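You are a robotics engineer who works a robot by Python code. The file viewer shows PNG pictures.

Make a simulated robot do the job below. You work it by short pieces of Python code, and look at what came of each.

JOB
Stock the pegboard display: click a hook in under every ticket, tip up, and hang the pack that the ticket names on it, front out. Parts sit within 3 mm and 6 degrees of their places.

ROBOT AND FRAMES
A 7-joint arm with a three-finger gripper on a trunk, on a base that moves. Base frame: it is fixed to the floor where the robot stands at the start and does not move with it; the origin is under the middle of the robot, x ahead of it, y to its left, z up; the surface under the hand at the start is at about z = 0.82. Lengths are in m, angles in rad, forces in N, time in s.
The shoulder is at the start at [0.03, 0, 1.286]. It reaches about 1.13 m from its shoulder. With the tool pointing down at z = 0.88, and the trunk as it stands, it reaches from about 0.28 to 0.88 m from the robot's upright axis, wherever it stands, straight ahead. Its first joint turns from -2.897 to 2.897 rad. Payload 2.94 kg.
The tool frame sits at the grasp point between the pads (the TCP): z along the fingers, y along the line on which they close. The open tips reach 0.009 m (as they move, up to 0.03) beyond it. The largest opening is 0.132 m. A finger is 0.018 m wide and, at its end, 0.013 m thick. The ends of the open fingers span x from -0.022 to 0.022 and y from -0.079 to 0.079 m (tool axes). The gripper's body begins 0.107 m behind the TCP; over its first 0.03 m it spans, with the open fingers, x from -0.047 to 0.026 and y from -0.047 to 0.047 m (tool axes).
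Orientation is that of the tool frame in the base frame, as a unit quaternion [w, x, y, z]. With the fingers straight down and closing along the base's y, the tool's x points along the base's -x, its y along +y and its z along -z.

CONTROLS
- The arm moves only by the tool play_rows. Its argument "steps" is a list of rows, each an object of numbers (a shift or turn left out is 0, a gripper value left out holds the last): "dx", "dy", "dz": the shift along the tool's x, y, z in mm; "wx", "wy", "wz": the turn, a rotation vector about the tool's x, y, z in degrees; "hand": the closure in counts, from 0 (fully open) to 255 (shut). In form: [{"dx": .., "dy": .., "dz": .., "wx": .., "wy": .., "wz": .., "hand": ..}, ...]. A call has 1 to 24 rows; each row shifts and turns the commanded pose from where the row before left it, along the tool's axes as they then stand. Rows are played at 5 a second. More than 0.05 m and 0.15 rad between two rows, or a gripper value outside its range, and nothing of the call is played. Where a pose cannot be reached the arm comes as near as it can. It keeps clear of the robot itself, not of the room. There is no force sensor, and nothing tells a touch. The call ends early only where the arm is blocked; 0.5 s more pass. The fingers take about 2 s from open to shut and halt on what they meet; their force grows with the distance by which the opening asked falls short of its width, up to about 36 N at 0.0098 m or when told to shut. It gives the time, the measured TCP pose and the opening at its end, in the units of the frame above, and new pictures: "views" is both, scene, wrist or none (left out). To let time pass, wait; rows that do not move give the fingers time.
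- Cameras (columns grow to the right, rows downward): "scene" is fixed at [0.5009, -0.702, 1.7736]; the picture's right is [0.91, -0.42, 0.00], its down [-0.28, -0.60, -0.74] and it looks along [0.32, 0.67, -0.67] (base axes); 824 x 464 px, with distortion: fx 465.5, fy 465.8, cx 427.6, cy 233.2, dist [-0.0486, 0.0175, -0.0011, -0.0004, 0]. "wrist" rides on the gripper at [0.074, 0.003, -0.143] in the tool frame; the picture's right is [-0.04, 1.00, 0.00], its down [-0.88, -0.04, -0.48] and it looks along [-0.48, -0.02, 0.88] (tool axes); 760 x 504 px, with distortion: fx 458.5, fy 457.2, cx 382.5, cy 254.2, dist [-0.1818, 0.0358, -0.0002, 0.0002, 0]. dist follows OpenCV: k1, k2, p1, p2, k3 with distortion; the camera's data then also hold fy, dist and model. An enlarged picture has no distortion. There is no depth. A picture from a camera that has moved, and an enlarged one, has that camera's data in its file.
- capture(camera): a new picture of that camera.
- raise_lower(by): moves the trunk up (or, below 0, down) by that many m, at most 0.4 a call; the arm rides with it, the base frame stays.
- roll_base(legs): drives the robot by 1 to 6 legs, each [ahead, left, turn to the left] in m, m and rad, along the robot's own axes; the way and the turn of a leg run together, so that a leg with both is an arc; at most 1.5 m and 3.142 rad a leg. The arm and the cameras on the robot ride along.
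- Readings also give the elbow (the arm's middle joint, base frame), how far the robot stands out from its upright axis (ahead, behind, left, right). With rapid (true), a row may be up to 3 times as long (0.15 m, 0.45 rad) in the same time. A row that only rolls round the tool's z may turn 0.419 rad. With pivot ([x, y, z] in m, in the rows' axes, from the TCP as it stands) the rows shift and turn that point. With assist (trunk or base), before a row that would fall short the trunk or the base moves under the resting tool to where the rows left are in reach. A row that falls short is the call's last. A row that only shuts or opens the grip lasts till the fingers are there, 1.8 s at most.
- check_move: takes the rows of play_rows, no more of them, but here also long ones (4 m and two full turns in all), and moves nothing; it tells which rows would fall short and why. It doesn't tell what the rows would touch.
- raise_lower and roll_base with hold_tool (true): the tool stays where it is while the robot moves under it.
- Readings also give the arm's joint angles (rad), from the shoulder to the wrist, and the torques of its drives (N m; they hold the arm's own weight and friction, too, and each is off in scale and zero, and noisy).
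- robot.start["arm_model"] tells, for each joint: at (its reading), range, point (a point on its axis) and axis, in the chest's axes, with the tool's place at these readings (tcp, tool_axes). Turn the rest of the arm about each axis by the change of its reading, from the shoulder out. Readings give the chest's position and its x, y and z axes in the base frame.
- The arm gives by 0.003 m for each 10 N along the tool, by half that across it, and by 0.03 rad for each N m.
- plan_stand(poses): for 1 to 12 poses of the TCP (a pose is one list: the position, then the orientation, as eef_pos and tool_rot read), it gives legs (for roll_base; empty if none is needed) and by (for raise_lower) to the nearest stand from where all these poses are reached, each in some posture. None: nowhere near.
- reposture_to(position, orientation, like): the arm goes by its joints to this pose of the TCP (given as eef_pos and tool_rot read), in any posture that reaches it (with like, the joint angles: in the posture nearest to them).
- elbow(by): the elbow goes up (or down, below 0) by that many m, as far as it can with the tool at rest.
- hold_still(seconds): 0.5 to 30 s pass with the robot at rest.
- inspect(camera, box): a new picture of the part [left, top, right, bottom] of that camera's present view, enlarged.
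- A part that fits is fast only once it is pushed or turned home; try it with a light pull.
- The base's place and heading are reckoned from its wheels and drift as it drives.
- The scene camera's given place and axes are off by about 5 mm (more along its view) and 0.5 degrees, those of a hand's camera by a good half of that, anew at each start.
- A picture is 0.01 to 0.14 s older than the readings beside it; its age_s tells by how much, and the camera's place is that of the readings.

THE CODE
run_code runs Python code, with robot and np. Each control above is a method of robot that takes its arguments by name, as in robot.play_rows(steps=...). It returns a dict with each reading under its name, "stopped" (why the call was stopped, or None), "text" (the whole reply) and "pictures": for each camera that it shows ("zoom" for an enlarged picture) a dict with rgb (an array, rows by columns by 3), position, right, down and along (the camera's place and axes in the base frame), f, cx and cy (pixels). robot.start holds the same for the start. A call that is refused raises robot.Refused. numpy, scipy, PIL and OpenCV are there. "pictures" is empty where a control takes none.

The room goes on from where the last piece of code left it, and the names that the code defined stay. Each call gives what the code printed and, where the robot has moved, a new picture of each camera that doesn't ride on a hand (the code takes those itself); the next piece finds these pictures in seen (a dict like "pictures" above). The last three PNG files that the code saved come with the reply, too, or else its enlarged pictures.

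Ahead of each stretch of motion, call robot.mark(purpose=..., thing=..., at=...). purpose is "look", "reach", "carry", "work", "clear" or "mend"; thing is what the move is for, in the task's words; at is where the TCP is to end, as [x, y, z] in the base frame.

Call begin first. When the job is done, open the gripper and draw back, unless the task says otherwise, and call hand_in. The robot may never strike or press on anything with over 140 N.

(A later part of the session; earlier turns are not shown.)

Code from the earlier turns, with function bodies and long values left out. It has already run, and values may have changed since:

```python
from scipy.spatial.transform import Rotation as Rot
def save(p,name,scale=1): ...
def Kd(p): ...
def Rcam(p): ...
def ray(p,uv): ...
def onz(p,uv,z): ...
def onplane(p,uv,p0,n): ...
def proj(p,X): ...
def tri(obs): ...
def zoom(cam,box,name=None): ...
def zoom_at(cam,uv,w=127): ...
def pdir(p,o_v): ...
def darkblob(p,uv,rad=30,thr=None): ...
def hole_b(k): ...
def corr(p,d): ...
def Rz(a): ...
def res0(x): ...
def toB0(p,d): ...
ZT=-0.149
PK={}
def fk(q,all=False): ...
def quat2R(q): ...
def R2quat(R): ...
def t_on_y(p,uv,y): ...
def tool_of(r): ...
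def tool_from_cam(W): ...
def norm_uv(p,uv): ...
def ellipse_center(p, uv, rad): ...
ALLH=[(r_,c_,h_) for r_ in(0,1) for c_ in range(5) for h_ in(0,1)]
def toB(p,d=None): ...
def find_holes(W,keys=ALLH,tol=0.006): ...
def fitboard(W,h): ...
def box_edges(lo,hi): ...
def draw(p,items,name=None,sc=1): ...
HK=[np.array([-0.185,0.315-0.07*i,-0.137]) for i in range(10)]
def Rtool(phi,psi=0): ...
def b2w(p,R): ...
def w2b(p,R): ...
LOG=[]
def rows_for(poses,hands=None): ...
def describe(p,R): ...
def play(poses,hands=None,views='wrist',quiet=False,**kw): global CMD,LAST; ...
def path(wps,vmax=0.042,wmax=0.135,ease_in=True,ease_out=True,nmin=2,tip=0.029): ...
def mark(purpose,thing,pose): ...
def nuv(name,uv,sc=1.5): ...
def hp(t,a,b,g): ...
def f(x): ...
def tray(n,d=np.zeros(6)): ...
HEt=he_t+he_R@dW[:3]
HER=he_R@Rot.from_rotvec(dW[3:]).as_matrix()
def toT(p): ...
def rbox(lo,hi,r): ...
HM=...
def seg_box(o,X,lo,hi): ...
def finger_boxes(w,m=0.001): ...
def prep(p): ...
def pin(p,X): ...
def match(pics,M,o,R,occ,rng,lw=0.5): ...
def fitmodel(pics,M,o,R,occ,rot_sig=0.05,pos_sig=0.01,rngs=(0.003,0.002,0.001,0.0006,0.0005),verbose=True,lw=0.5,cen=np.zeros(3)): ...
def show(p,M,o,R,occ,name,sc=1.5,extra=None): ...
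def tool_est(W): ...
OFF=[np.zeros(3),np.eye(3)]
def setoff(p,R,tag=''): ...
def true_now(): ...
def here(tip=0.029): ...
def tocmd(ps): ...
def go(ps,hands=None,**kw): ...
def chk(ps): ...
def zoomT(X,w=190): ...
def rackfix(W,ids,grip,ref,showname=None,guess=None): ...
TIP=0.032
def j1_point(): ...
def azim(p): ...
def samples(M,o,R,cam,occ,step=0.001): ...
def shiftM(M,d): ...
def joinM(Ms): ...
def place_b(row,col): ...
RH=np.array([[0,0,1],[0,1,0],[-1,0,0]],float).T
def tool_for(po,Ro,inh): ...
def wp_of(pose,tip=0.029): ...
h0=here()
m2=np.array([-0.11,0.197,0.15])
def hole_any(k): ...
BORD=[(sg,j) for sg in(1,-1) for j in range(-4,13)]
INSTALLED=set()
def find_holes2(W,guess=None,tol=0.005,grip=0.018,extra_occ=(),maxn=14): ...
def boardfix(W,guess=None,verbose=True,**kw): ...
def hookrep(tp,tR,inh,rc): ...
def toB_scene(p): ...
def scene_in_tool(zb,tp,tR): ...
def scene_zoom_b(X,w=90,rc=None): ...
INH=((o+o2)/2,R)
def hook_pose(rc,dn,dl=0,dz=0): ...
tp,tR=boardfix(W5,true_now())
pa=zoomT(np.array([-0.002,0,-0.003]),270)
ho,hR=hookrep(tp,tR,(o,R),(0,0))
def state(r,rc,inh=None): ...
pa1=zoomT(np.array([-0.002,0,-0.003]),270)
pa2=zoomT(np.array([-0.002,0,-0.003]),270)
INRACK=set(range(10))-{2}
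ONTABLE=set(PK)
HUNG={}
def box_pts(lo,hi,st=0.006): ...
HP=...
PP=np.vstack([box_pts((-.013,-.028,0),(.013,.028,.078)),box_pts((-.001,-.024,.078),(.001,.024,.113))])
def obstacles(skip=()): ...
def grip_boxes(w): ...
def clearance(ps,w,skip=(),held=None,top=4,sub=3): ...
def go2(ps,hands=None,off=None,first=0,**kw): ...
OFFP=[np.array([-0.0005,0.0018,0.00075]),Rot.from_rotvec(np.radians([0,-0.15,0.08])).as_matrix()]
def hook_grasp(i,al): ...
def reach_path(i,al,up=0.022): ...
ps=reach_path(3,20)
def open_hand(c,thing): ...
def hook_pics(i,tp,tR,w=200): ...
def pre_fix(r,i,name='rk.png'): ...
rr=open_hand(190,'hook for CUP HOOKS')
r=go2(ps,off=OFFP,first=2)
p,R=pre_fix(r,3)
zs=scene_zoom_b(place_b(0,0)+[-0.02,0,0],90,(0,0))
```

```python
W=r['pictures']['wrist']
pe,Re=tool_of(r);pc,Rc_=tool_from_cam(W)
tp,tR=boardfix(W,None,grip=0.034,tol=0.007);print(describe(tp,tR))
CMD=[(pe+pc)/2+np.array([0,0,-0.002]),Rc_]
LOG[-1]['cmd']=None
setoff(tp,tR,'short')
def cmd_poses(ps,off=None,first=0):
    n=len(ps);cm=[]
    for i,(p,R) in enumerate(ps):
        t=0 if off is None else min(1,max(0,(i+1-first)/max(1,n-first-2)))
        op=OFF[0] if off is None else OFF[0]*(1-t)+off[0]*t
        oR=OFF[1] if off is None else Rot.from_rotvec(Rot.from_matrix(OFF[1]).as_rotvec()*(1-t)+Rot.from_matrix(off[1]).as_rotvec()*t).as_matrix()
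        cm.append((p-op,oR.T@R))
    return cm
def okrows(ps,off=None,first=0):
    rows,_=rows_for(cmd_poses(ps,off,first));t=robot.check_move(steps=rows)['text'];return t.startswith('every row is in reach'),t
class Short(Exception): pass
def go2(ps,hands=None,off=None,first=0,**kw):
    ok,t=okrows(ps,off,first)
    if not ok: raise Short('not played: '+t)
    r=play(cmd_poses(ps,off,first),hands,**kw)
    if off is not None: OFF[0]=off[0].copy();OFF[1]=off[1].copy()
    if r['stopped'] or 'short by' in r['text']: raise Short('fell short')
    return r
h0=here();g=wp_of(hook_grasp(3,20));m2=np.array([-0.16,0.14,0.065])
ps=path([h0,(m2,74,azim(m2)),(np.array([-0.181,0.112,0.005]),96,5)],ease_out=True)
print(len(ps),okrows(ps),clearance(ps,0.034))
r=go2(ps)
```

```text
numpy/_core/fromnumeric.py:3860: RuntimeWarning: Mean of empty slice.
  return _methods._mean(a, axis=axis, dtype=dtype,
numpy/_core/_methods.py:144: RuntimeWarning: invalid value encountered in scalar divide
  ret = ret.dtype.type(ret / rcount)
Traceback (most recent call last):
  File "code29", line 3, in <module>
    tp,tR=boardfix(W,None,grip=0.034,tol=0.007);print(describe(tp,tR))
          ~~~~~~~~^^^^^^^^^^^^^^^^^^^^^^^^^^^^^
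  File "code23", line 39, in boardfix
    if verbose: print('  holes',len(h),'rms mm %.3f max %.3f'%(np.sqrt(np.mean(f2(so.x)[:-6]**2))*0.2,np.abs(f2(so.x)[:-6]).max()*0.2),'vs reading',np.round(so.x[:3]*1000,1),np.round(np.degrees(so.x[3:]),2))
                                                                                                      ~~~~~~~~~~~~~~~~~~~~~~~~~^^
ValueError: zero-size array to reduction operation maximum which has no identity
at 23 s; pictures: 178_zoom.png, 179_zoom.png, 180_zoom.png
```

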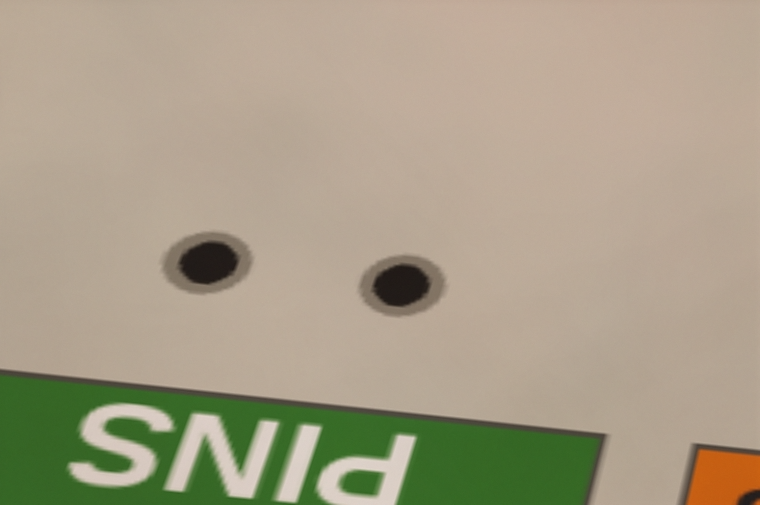

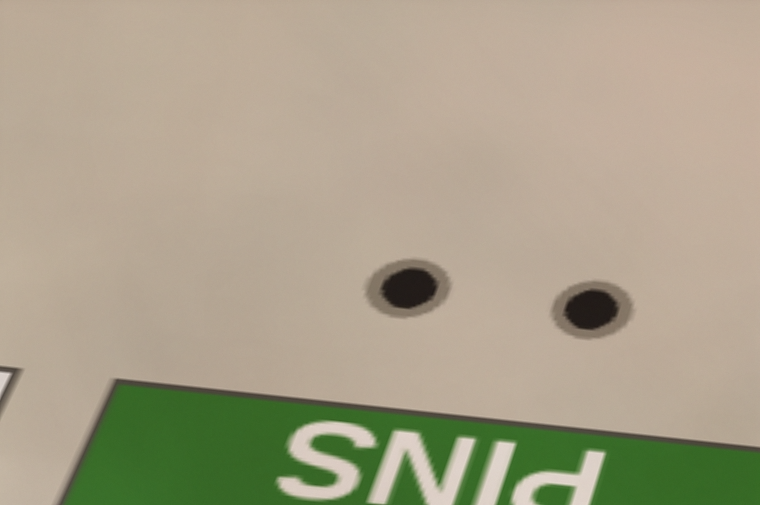

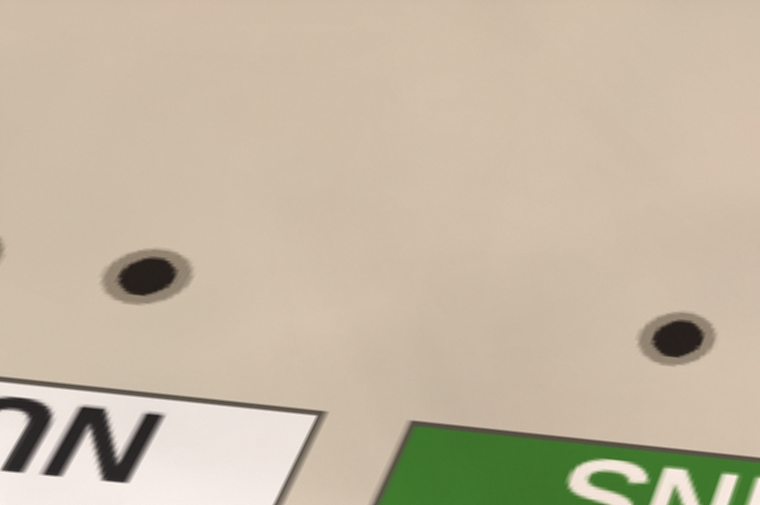

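```python
def find_holes2(W,guess=None,tol=0.005,grip=0.018,extra_occ=(),maxn=14):
    tp,tR=tool_est(W) if guess is None else guess;Wt=toT(W);out={};occ=finger_boxes(grip,0.003)+list(extra_occ);cands=[]
    for k in ALLH+BORD:
        if len(k)==3 and k[:2] in INSTALLED: continue
        X=tR.T@(hole_any(k)-tp);c=(X-HEt)@HER
        if c[2]<0.05 or abs(c[0]/c[2])>1.0 or abs(c[1]/c[2])>0.62: continue
        uv=proj(Wt,X)[0]
        if not(14<uv[0]<746 and 14<uv[1]<440): continue
        Xs=X+np.array([[0,0,0],[.004,0,0],[-.004,0,0],[0,.004,0],[0,-.004,0]])
        if any(seg_box(HEt,Xs,lo,hi).any() for lo,hi in occ): continue
        cands.append((np.linalg.norm(c)+(0.05 if len(k)==2 else 0),k,X,c,uv))
    for _,k,X,c,uv in sorted(cands,key=lambda t:t[0])[:maxn]:
        z=toT(zoom_at('wrist',uv,127));u=pin(z,X[None])[0][0];sc=z['f']/c[2]
        z2=dict(z);z2['rgb']=np.repeat(z['rgb'][...,:1],3,2)
        b=ellipse_center(z2,u,int(sc*(tol+0.006)))
        if b is None or b[0]>tol*sc*1.3: continue
        vd=tR@(X-HEt);vd/=np.linalg.norm(vd)
        exp=np.pi*((0.0036 if len(k)==3 else 0.003)*sc)**2*abs(vd[0])/(c[2]/np.linalg.norm(c))
        HA.append((len(k),b[2]/exp))
        if not 0.7<b[2]/exp<1.3: continue
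        out[k]=norm_uv(z,b[1])
    return out
HA=[]
tp,tR=boardfix(W,None,grip=0.034,tol=0.007);print(describe(tp,tR));print(np.round(HA,2).T)
CMD=[(pe+pc)/2+np.array([0,0,-0.002]),Rc_]
LOG[-1]['cmd']=None
setoff(tp,tR,'short')
def cmd_poses(ps,off=None,first=0):
    n=len(ps);cm=[]
    for i,(p,R) in enumerate(ps):
        t=0 if off is None else min(1,max(0,(i+1-first)/max(1,n-first-2)))
        op=OFF[0] if off is None else OFF[0]*(1-t)+off[0]*t
        oR=OFF[1] if off is None else Rot.from_rotvec(Rot.from_matrix(OFF[1]).as_rotvec()*(1-t)+Rot.from_matrix(off[1]).as_rotvec()*t).as_matrix()
        cm.append((p-op,oR.T@R))
    return cm
def okrows(ps,off=None,first=0):
    rows,_=rows_for(cmd_poses(ps,off,first));t=robot.check_move(steps=rows)['text'];return t.startswith('every row is in reach'),t
class Short(Exception): pass
def go2(ps,hands=None,off=None,first=0,**kw):
    ok,t=okrows(ps,off,first)
    if not ok: raise Short('not played: '+t)
    r=play(cmd_poses(ps,off,first),hands,**kw)
    if off is not None: OFF[0]=off[0].copy();OFF[1]=off[1].copy()
    if r['stopped'] or 'short by' in r['text']: raise Short('fell short')
    return r
h0=here();g=wp_of(hook_grasp(3,20));m2=np.array([-0.16,0.14,0.065])
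ps=path([h0,(m2,74,azim(m2)),(np.array([-0.181,0.112,0.005]),96,5)],ease_out=True)
print(len(ps),okrows(ps),clearance(ps,0.034))
r=go2(ps);save(r['pictures']['wrist'],'w.png')
```

```text
holes 6 rms mm 0.028 max 0.065 vs reading [-1.7  0.2 -2.5] [-0.05  0.01 -0.03]
p=[-159.6  160.8  127.8] phi=58.61 psi=15.04 roll=-0.16
[[3.   3.   3.   3.   3.   3.  ]
 [1.04 1.05 1.1  1.04 1.04 1.04]]
 true p=[-159.6  160.8  127.8] phi=58.61 psi=15.04 roll=-0.16  off [-1.27  0.72 -0.68] [-0.05  0.01 -0.03]
7 (True, 'every row is in reach') inst00 58 j6@6 | hook3 61 thumb@6 | red 64 thumb@6 | hook4 76 thumb@6
t 24.8 rows 7 grip 0.0341 q [-0.209, 0.773, 0.021, 1.688, 0.014, 0.763, 0.087]
 cmd  p=[-176.7  111.5   34.5] phi=95.98 psi=5.03 roll=0.04
 eef  p=[-177.7  110.7   35. ] phi=96.38 psi=4.84 roll=-0.11
 cam  p=[-176.4  111.8   35.3] phi=96.18 psi=4.76 roll=-0.19
at 25 s; pictures: scene, w.png
```

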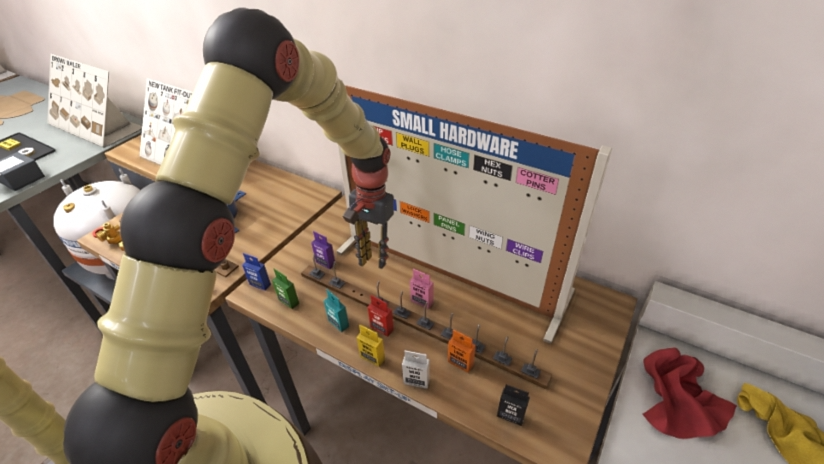

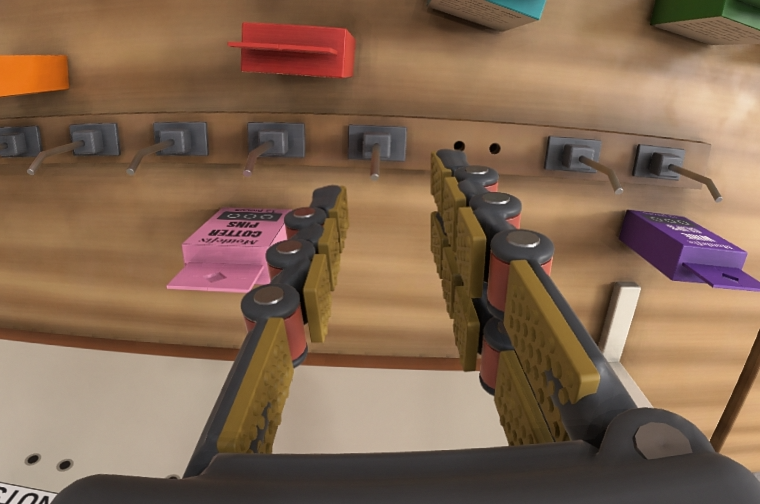

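```python
g=wp_of(hook_grasp(3,20))
ps=path([here(),(np.array([-0.186,0.105,-0.05]),106,1),(g[0]+[0,0,0.018],110,0)])
print(clearance(ps,0.034))
r=go2(ps,off=OFFP)
p,R=pre_fix(r,3);setoff(p,R,'pre3')
```

```text
hook3 10 fing@4 | rack 21 fing@4 | board 22 j6@4 | hook4 29 thumb@4
t 26.4 rows 5 grip 0.0341 q [-0.178, 1.087, 0.028, 1.389, 0.059, 0.979, 0.108]
 cmd  p=[-174.6  103.2  -79.4] phi=110.15 psi=-0.08 roll=-0.00
 eef  p=[-174.   103.3  -78.8] phi=110.00 psi=0.16 roll=-0.13
 cam  p=[-172.2  104.1  -79. ] phi=110.04 psi=0.24 roll=-0.25
  fit n=1092 med|e|=0.006mm inl=0.96 d=[-2.78  0.27  2.25] mm rot=[-0.03 -0.    0.04] deg
  vs reading [-0.1  0.6 -1.9] vs expected [ 2.8 -0.3 -2.3]
 true p=[-172.3  104.7  -80.9] phi=110.04 psi=0.19 roll=-0.22  off [ 2.28  1.49 -1.5 ] [-0.22 -0.11  0.27]
at 26 s; pictures: scene, rk.png
```

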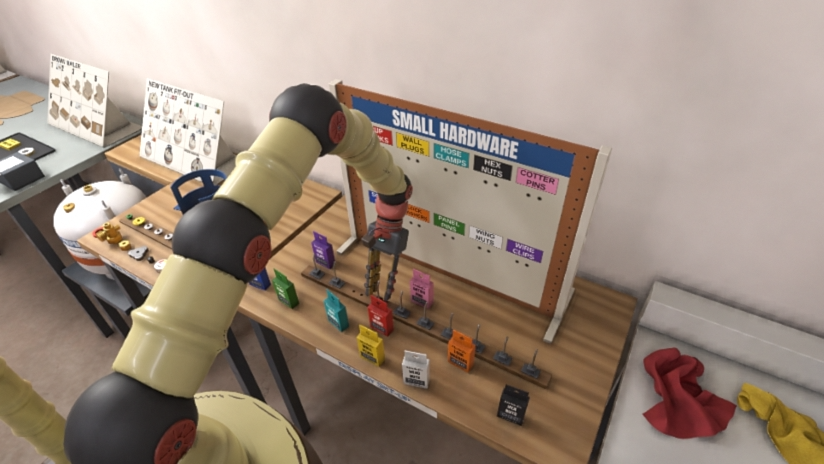

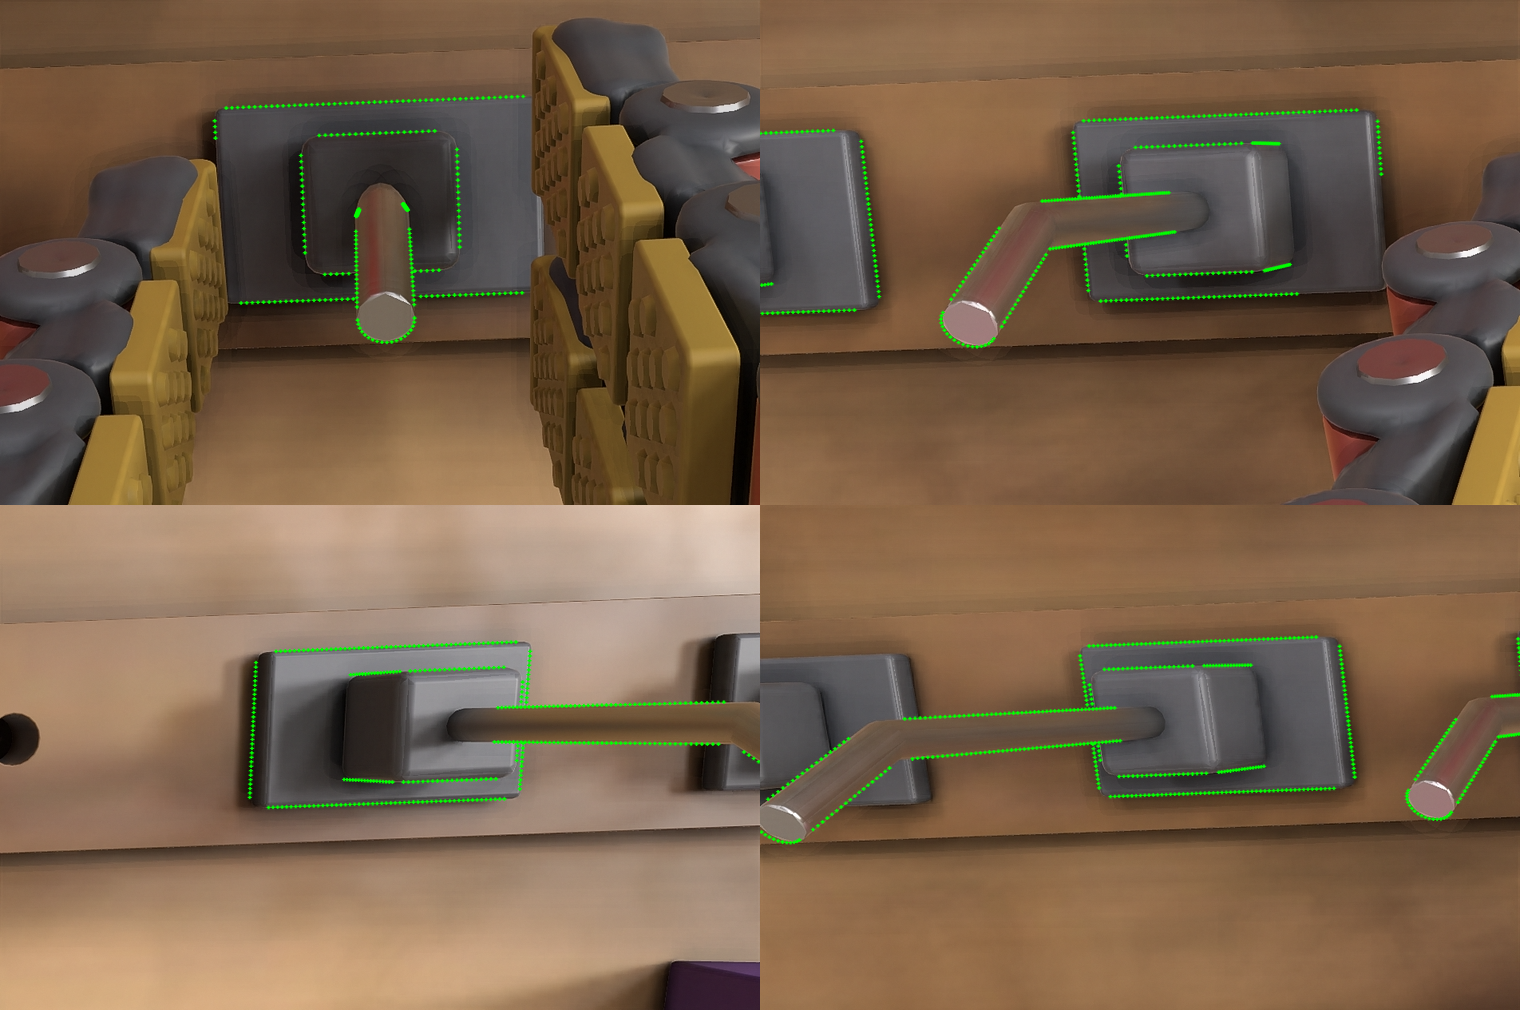

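```python
def do_grasp(i,al,thing,neigh=None):
    gp=hook_grasp(i,al);g=wp_of(gp)
    ps=path([here(),(g[0]+[0,0,0.007],g[1],0),g],vmax=0.009)
    mark('reach',thing,gp)
    r=go2(ps+[ps[-1]],[None]*len(ps)+[255])
    W=r['pictures']['wrist'];ids=[j for j in sorted(INRACK-{i},key=lambda j:abs(j-i))[:4] if abs(j-i)<=2]
    if ids: tp,tR=rackfix(W,ids,0.018,i,None,guess=(true_now()[0],tool_est(W)[1]))
    else: tp,tR=true_now()
    print('  true',describe(tp,tR),'vs expected',np.round((tp-true_now()[0])*1000,2))
    pa=zoomT(np.array([-0.002,0,0.003]),240);occ=finger_boxes(0.018,0.0005)
    o,R=fitmodel([pa],HM,tR.T@(HK[i]-tp),tR.T,occ,rot_sig=0.05,pos_sig=0.0007,cen=np.array([0,0,0.0]),rngs=(0.002,0.001,0.0006,0.0005))
    print('  hook vs rack',np.round((tp+tR@o-HK[i])*1000,2),np.round(np.degrees(Rot.from_matrix(tR@R).as_rotvec()),2),'in tool',np.round(o*1000,2))
    show(pa,HM,o,R,occ,'a1.png');return r,(o,R),(tp,tR),pa
r,INH,tg,pa0=do_grasp(3,20,'hook for SCREW EYES');print(r['joint torques'])
```

```text
t 28.4 rows 5 grip 0.0181 q [-0.173, 1.103, 0.038, 1.386, 0.073, 0.953, 0.099]
 cmd  p=[-177.3  103.5  -95.1] phi=110.11 psi=-0.28 roll=0.22
 eef  p=[-175.9  104.2  -95.2] phi=110.04 psi=-0.30 roll=0.41
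 cam  p=[-176.3  103.   -94.5] phi=109.99 psi=-0.35 roll=0.26
  fit n=904 med|e|=0.002mm inl=0.97 d=[ 0.46  0.59 -0.27] mm rot=[-0.12 -0.   -0.05] deg
  true p=[-175.5  104.3  -96.4] phi=109.99 psi=-0.30 roll=0.38 vs expected [-0.46 -0.67  0.27]
  fit n=198 med|e|=0.053mm inl=1.00 d=[ 0.06 -0.75  0.48] mm rot=[ 0.04 -0.15 -0.17] deg
  hook vs rack [ 0.06 -0.75  0.48] [ 0.04 -0.15 -0.17] in tool [-4.86 -0.4  40.95]
[-0.56, -31.8, -16.39, -7.71, -0.05, 1.01, 0.05]
at 28 s; pictures: scene, a1.png
```

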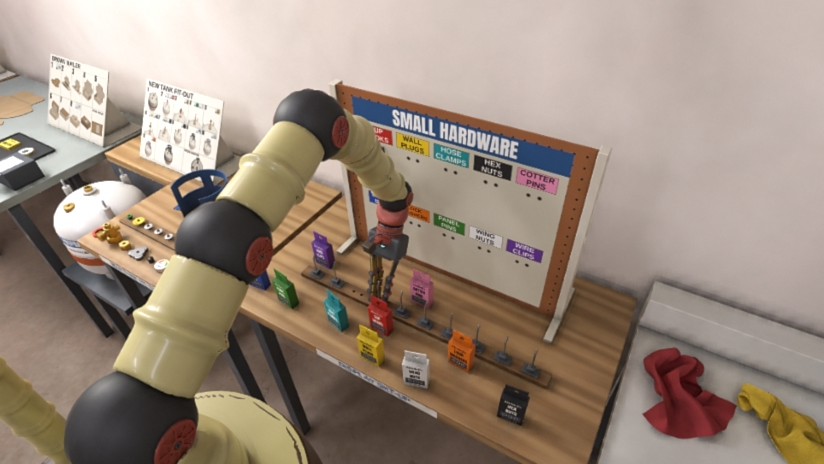

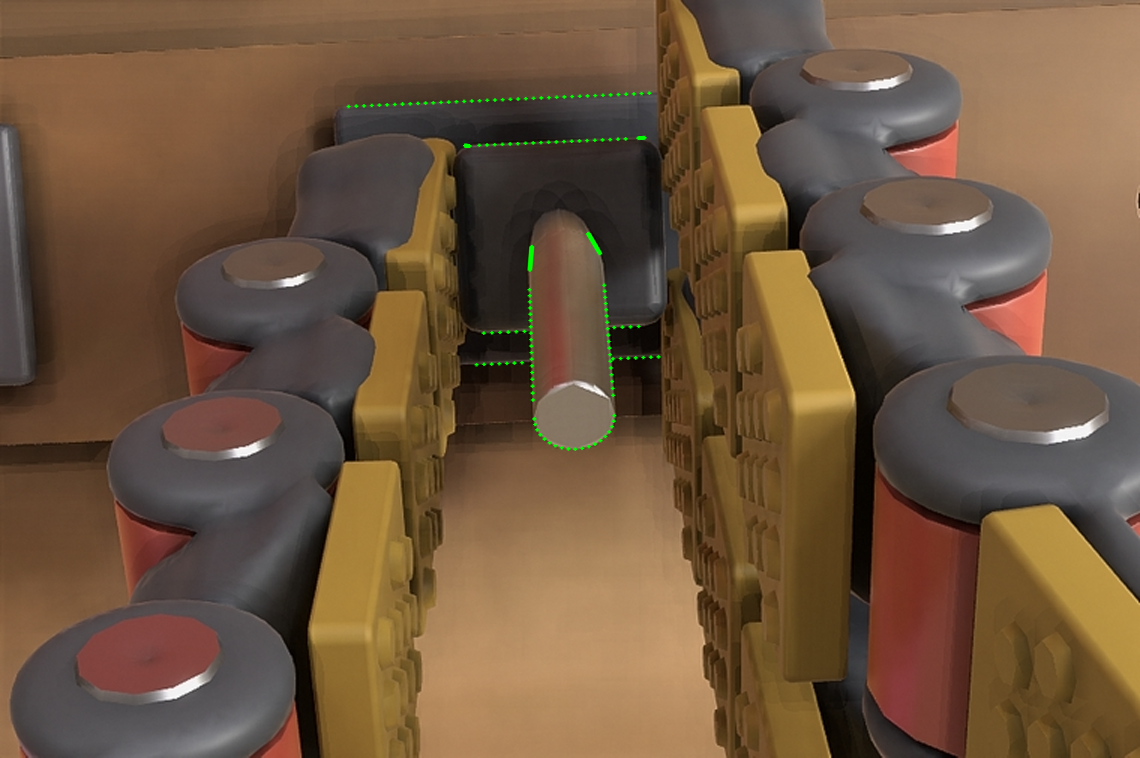

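```python
def rack_inh(inh,tg,i):
    tp,tR=tg;ho=tp+tR@inh[0];ho[2]=HK[i][2];return (tR.T@(ho-tp),inh[1])
INH=rack_inh(INH,tg,3);INRACK.discard(3)
HELD_H=[((-.012,-.02,-0.011),(.012,.02,.004)),((-.003,-.003,0),(.011,.003,.078))]
def plan(wpf,off=None,first=0,pre=(),**kw):
    for k,(dpsi,wm) in enumerate([(0,0.135),(0,0.128),(0,0.142),(0.25,0.135),(-0.25,0.135),(0,0.12),(0.25,0.125),(-0.25,0.125),(0.5,0.13),(-0.5,0.13)]):
        ps=list(pre)+path(wpf(dpsi),wmax=wm,**kw)
        if len(ps)>24: print('too long',len(ps));continue
        ok,t=okrows(ps,off,first)
        if ok: return ps
        print('  try',k,t[:150])
    raise Short('no plan')
def carry_plan(rc,dn=-0.025,off=None):
    pre=hook_pose(rc,dn);e=wp_of(pre);h0=here();l0,l1=h0[0][1],e[0][1];p0=true_now()
    def wpf(dp):
        if rc[0]==1:
            m1=np.array([-0.165,l0+0.35*(l1-l0),0.005]);m2=np.array([-0.095,l0+0.9*(l1-l0),0.018])
            return [(h0[0]+[0,0,0.004],h0[1],h0[2]),(h0[0]+[0,0,0.022],h0[1],h0[2]),(h0[0]+[0.002,0.03*(l1-l0),0.08],h0[1]-9,0.25*azim(m1)),(m1,76,azim(m1)+dp),(m2,44,azim(m2)+dp),(e[0]+[-0.014,0,0.003],e[1]+6,0.2*azim(m2)),e]
        m1=np.array([-0.165,l0+0.35*(l1-l0),0.04]);m2=np.array([-0.11,l0+0.85*(l1-l0),0.155])
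        return [(h0[0]+[0,0,0.004],h0[1],h0[2]),(h0[0]+[0,0,0.022],h0[1],h0[2]),(h0[0]+[0.002,0.03*(l1-l0),0.085],h0[1]-5,0.35*azim(m1)),(m1,72,azim(m1)+dp),(m2,36,azim(m2)+dp),(e[0]+[-0.02,0,-0.003],e[1]+5,0.12*azim(m2)),e]
    ps=plan(wpf,off,3,pre=[(p0[0]+[0,0,0.004],p0[1])]);ps[-1]=pre
    print(len(ps),clearance(ps[1:],0.018,held=(INH,HELD_H),top=6,skip=('rack',)));return ps
OFFI=[np.array([-0.001,0.0005,-0.003]),np.eye(3)]
ps=carry_plan((1,0),off=OFFI)
print('final',clearance([hook_pose((1,0),0)],0.034,top=6))
```

```text
17 board 14 held@15 | table 19 held@0 | teal 22 cam@15 | inst00 30 j6@0 | hook4 30 held@0 | red 31 held@0
final board 3 fing@0 | teal 40 cam@0 | hook1 40 cam@0 | post 68 fing2@0 | purple 77 fing3@0 | green 93 j6@0
at 28 s; pictures: scene
```

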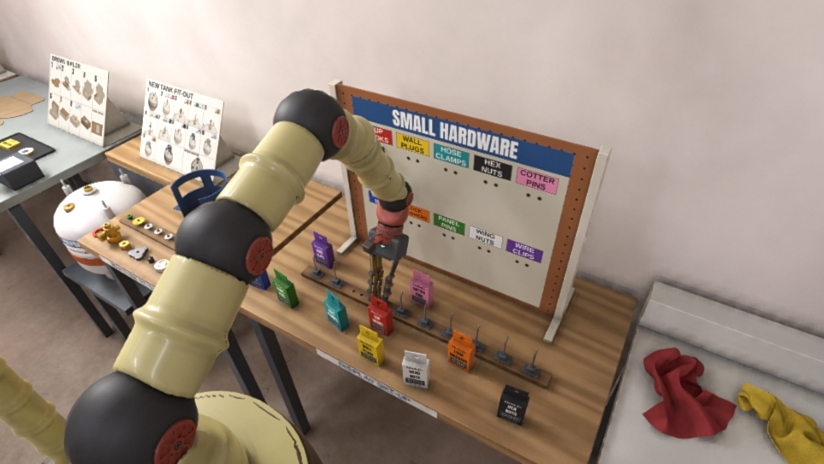

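```python
def measure_pre(r,rc,pa_ref=None):
    global INH
    W=r['pictures']['wrist'];tp,tR=boardfix(W,(true_now()[0],tool_est(W)[1]),tol=0.007)
    pa=zoomT(np.array([-0.002,0,0.003]),240) if INH[0][2]>0.039 else zoomT(np.array([-0.002,0,-0.003]),270)
    occ=finger_boxes(0.018,0.0005)
    o,R=fitmodel([pa],HM,*INH,occ,rot_sig=0.03,pos_sig=0.0003,cen=np.array([0,0,0.012]),rngs=(0.0015,0.001,0.0006,0.0005))
    setoff(tp,tR,'preins%d%d'%rc);ho,hR=hookrep(tp,tR,(o,R),rc)
    a=show(pa,HM,o,R,occ,None,1)
    zs=scene_in_tool(scene_zoom_b(ho+[-0.005,-0.0,0],90,rc),tp,tR);b=show(zs,HM,o,R,occ,None,1)
    H_=max(a.shape[0],b.shape[0]);pad=lambda im:np.pad(im,((0,H_-im.shape[0]),(0,0),(0,0)))
    save(np.hstack([pad(a[:,130:630]),pad(b[:,150:680])]),'m.png',1.4)
    return (o,R),pa
mark('carry','hook for SCREW EYES',hook_pose((1,0),0))
r=go2(ps,off=OFFI,first=3)
inh2,pa1=measure_pre(r,(1,0));save(r['pictures']['wrist'],'w.png')
```

```text
t 32.3 rows 17 grip 0.0181 q [-0.443, 0.82, 0.398, 1.759, 0.438, -1.073, -0.07]
 cmd  p=[-64.6 202.8  12.5] phi=20.14 psi=0.34 roll=0.13
 eef  p=[-65.7 204.6  15.4] phi=20.10 psi=0.38 roll=0.06
 cam  p=[-65.1 204.6  14.7] phi=20.09 psi=0.55 roll=0.03
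  holes 8 rms mm 0.043 max 0.101 vs reading [-2.   0.7 -4.2] [ 0.1   0.03 -0.05]
  fit n=200 med|e|=0.055mm inl=1.00 d=[-0.06  0.03  0.05] mm rot=[0.13 0.07 0.14] deg
 true p=[-67.1 205.3  10.5] phi=20.12 psi=0.50 roll=0.14  off [-2.45  2.45 -2.09] [ 0.   -0.01  0.17]
  hook vs place [-26.49   2.12   0.85] rot(n,l,z) [-0.13  0.06  0.29]
  scene shift px [0.44 0.5 ] 4
at 32 s; pictures: scene, m.png, w.png
```

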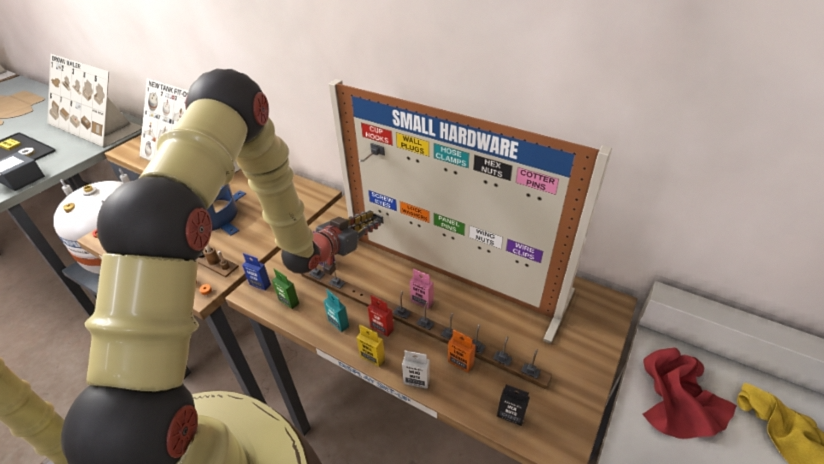

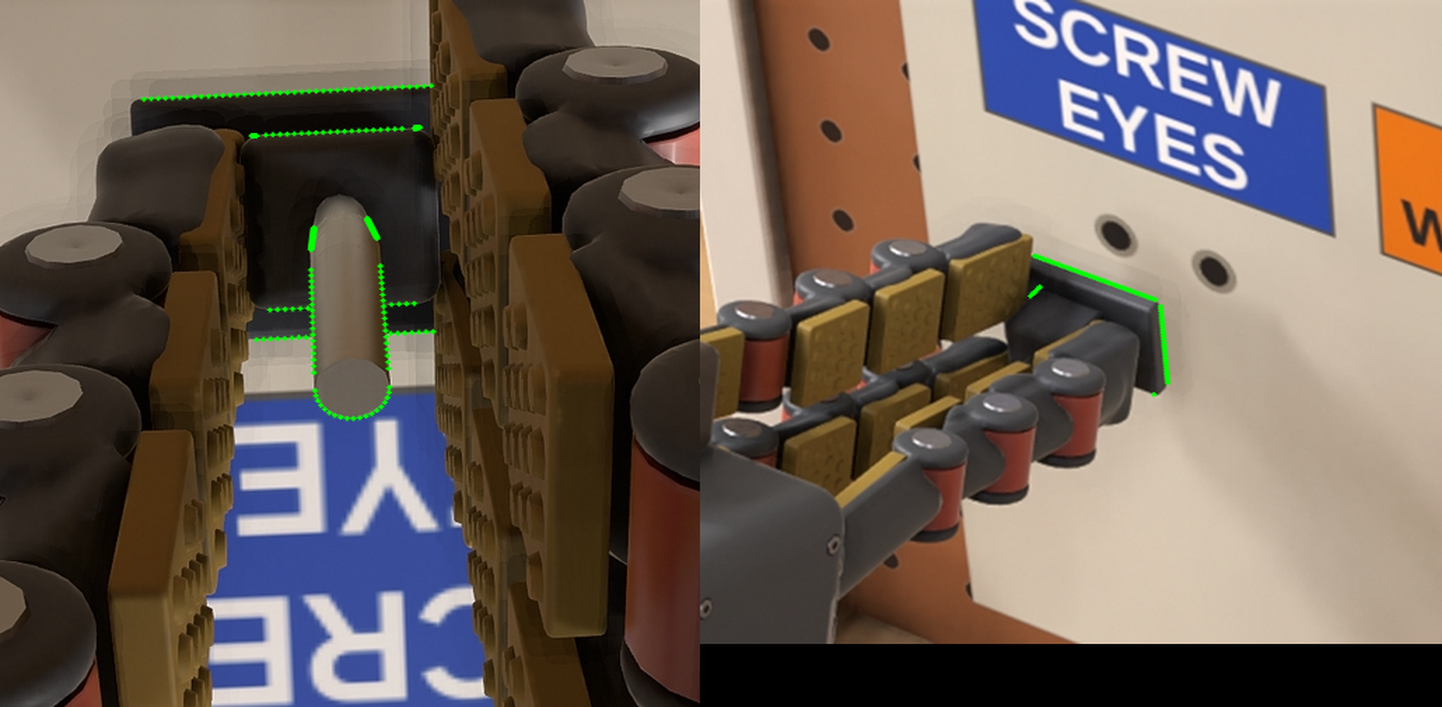

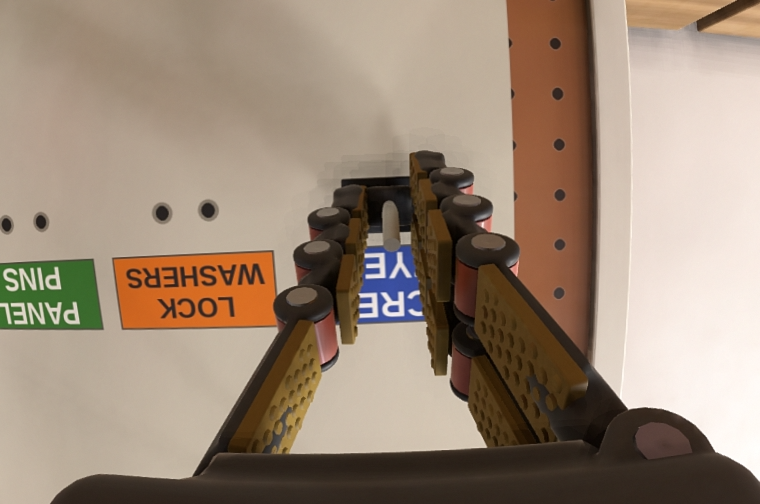

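```python
INH=inh2
def inhand_now(r,rc,tag=''):
    W=r['pictures']['wrist'];tp,tR=boardfix(W,(hook_pose(rc,0)[0],tool_est(W)[1]),tol=0.007)
    hookrep(tp,tR,INH,rc);print('  torques',r['joint torques'])
    pa=zoomT(np.array([-0.002,0,0.003]),240) if INH[0][2]>0.039 else zoomT(np.array([-0.002,0,-0.003]),270)
    return tp,tR,pa
rc=(1,0)
ps=[hook_pose(rc,d) for d in(-0.021,-0.016,-0.012,-0.008,-0.004,0,0.003,0.0055,0.0065)]
mark('work','hook for SCREW EYES',hook_pose(rc,0))
r=go2(ps);tp,tR,pa2=inhand_now(r,rc)
ho=tp+tR@INH[0]
if abs(ho[0])<0.0015:
    r=go2([hook_pose(rc,d) for d in(0.003,-0.001,-0.003)]);tp,tR,pa3=inhand_now(r,rc)
else: pa3=pa2
save(np.hstack([p_['rgb'][:,200:560] for p_ in(pa1,pa2,pa3)]),'cmp.png',1.4)
zs=scene_zoom_b(place_b(*rc)+[-0.01,-0.01,0],90,rc);show(zs,HM,place_b(*rc),RH,[],'sz.png',1.2)
```

```text
t 34.2 rows 9 grip 0.0181 q [-0.419, 0.855, 0.374, 1.693, 0.433, -1.018, -0.094]
 cmd  p=[-31.6 200.9  11.6] phi=20.08 psi=0.04 roll=0.26
 eef  p=[-37.6 201.3  14.1] phi=20.19 psi=0.29 roll=-0.01
 cam  p=[-37.6 201.3  13.7] phi=20.16 psi=0.06 roll=0.01
  holes 7 rms mm 0.049 max 0.110 vs reading [-2.7  2.1 -4.1] [0.03 0.03 0.08]
  hook vs place [ 0.19 -0.11 -0.04] rot(n,l,z) [-0.22  0.13 -0.06]
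  torques [3.19, -28.8, -18.38, -11.72, -0.07, -1.84, 0.05]
t 35.1 rows 3 grip 0.0181 q [-0.422, 0.848, 0.379, 1.702, 0.435, -1.03, -0.091]
 cmd  p=[-41.1 200.9  11.6] phi=20.08 psi=0.04 roll=0.26
 eef  p=[-37.7 201.2  14. ] phi=20.17 psi=0.20 roll=0.05
 cam  p=[-38.7 201.6  13.4] phi=20.08 psi=0.06 roll=0.04
  holes 7 rms mm 0.048 max 0.114 vs reading [-1.7  1.7 -3.9] [ 0.05 -0.02  0.06]
  hook vs place [ 0.19 -0.11 -0.04] rot(n,l,z) [-0.18 -0.   -0.09]
  torques [-0.62, -26.35, -13.18, -3.67, 0.18, -1.08, 0.17]
  scene shift px [-0.11  0.28] 2
at 35 s; pictures: scene, cmp.png, sz.png
```

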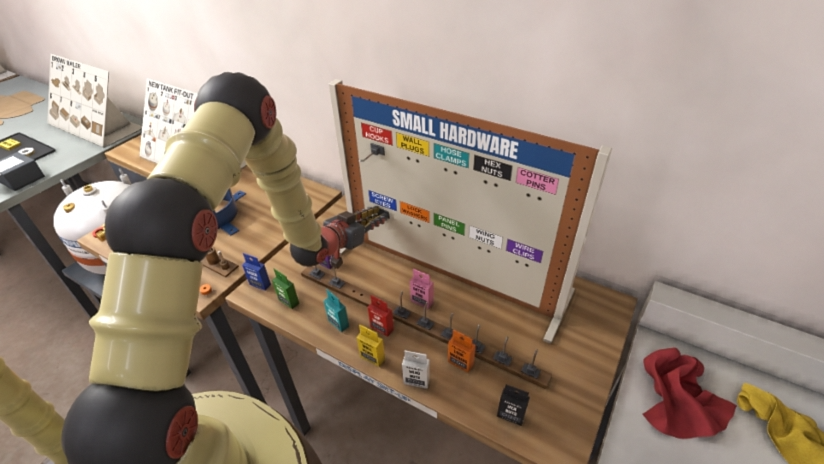

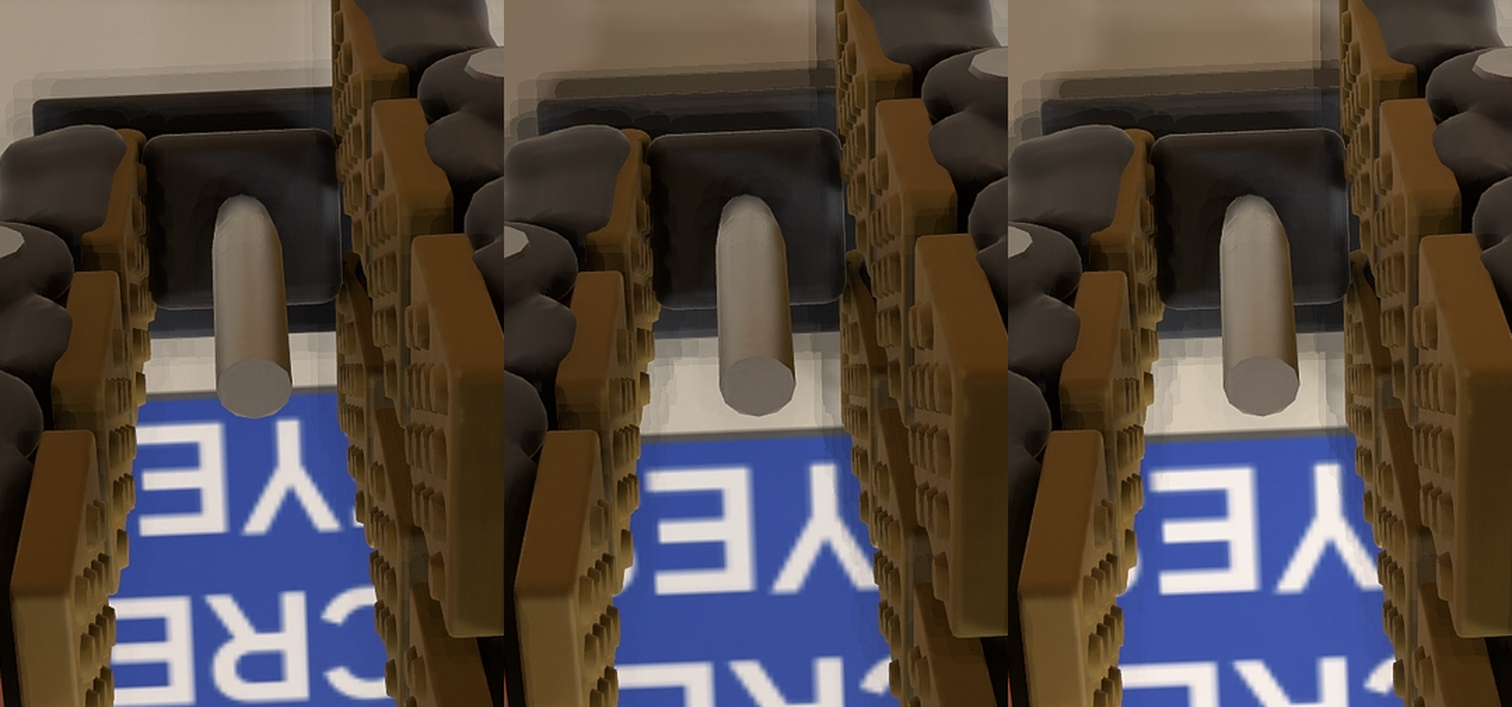

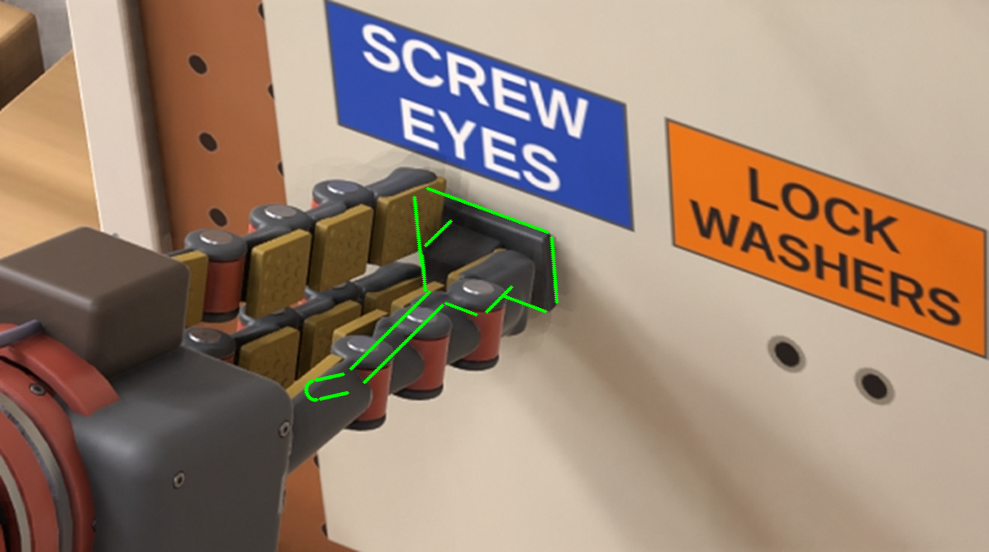

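```python
INSTALLED.add((1,0));OFFI=[OFF[0].copy(),OFF[1].copy()]
OFFP=[np.array([0.0015,0.0012,-0.0015]),np.eye(3)]
def reach_plan(i,al,up=0.018,off=None):
    h0=here();g=wp_of(hook_grasp(i,al));l0=h0[0][1];l1=g[0][1];z0=h0[0][2];D=l1-l0
    def wpf(dp):
        if z0>0.1:
            m1=np.array([-0.105,l0+0.03*D,z0-0.035]);m2=np.array([-0.165,l0+0.62*D,0.06])
        else:
            m1=np.array([-0.10,l0+0.02*D,0.016]);m2=np.array([-0.165,l0+0.62*D,0.016])
        m15=(m1+m2)/2;m15[1]=l0+0.27*D
        return [h0,(h0[0]+[-0.035,0,0.003*(z0<0.1)],h0[1]+4,0),(m1,36,0.9*azim(m1)),(m15,52,azim(m15)+dp),(m2,70,azim(m2)+dp),(np.array([-0.186,l1,-0.04]),g[1]-5,0.12*azim(g[0])),(g[0]+[0,0,up],g[1],0)]
    ps=plan(wpf,off,2);print(len(ps),clearance(ps,0.034,top=6));return ps
def min_clear(ps,w,**kw): return float(clearance(ps,w,top=1,**kw).split()[1])
_fit=fitmodel
def fetch(i,al,prev,thing):
    global INH,r,pa0
    ps=reach_plan(i,al,off=OFFP)
    assert min_clear(ps[2:],0.034)>=6
    open_hand(190,prev)
    ps=reach_plan(i,al,off=OFFP)
    mark('reach',thing,hook_grasp(i,al))
    r=go2(ps,off=OFFP,first=2)
    exp=true_now()[0];p,R=pre_fix(r,i)
    assert np.abs(p-exp).max()<0.0045,'fit far from expectation'
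    setoff(p,R,'pre%d'%i);OFFP[0]=OFF[0].copy();OFFP[1]=OFF[1].copy()
    r,inh,tg,pa0=do_grasp(i,al,thing);INH=rack_inh(inh,tg,i);INRACK.discard(i)
fetch(6,20,'hook for SCREW EYES','hook for LOCK WASHERS')
```

```text
17 inst10 10 thumb@0 | hook6 10 fing@16 | board 20 fing@0 | rack 21 fing@16 | orange 26 thumb@15 | hook5 26 fing@16
17 inst10 10 thumb@0 | hook6 10 fing@16 | board 20 fing@0 | rack 21 fing@16 | orange 26 thumb@15 | hook5 26 fing@16
t 41.0 rows 17 grip 0.0342 q [0.126, 1.059, 0.058, 1.393, -0.058, 0.97, -0.11]
 cmd  p=[-176.6 -106.2  -77.1] phi=110.00 psi=0.00 roll=0.00
 eef  p=[-176.5 -105.7  -76.4] phi=109.99 psi=-0.15 roll=0.18
 cam  p=[-176.2 -105.   -75.5] phi=109.90 psi=-0.08 roll=0.04
  fit n=1128 med|e|=0.045mm inl=0.98 d=[ 0.39  0.24 -1.44] mm rot=[-0.04 -0.01  0.  ] deg
  vs reading [ 0.7 -0.3 -1.6] vs expected [-0.4 -0.3  1.4]
 true p=[-175.4 -105.3  -77.2] phi=109.90 psi=-0.08 roll=0.08  off [ 1.12  0.92 -0.06] [ 0.08 -0.1  -0.08]
t 43.5 rows 6 grip 0.0181 q [0.124, 1.093, 0.065, 1.368, -0.058, 0.955, -0.106]
 cmd  p=[-176.2 -105.9  -96.6] phi=110.10 psi=0.08 roll=-0.08
 eef  p=[-177.  -106.4  -95.7] phi=109.99 psi=-0.15 roll=0.18
 cam  p=[-176.  -105.5  -96.5] phi=109.94 psi=-0.05 roll=0.09
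  fit n=1393 med|e|=0.041mm inl=0.99 d=[ 0.29 -0.68  1.09] mm rot=[-0.03 -0.02  0.04] deg
  true p=[-175.3 -104.3  -97.7] phi=109.96 psi=-0.08 roll=0.12 vs expected [-0.28  0.65 -1.09]
  fit n=200 med|e|=0.050mm inl=0.96 d=[-0.05  0.36  0.55] mm rot=[-0.1  -0.22 -0.1 ] deg
  hook vs rack [-0.05  0.36  0.55] [-0.1  -0.22 -0.1 ] in tool [-4.08 -0.39 39.72]
at 43 s; pictures: scene, rk.png, a1.png
```

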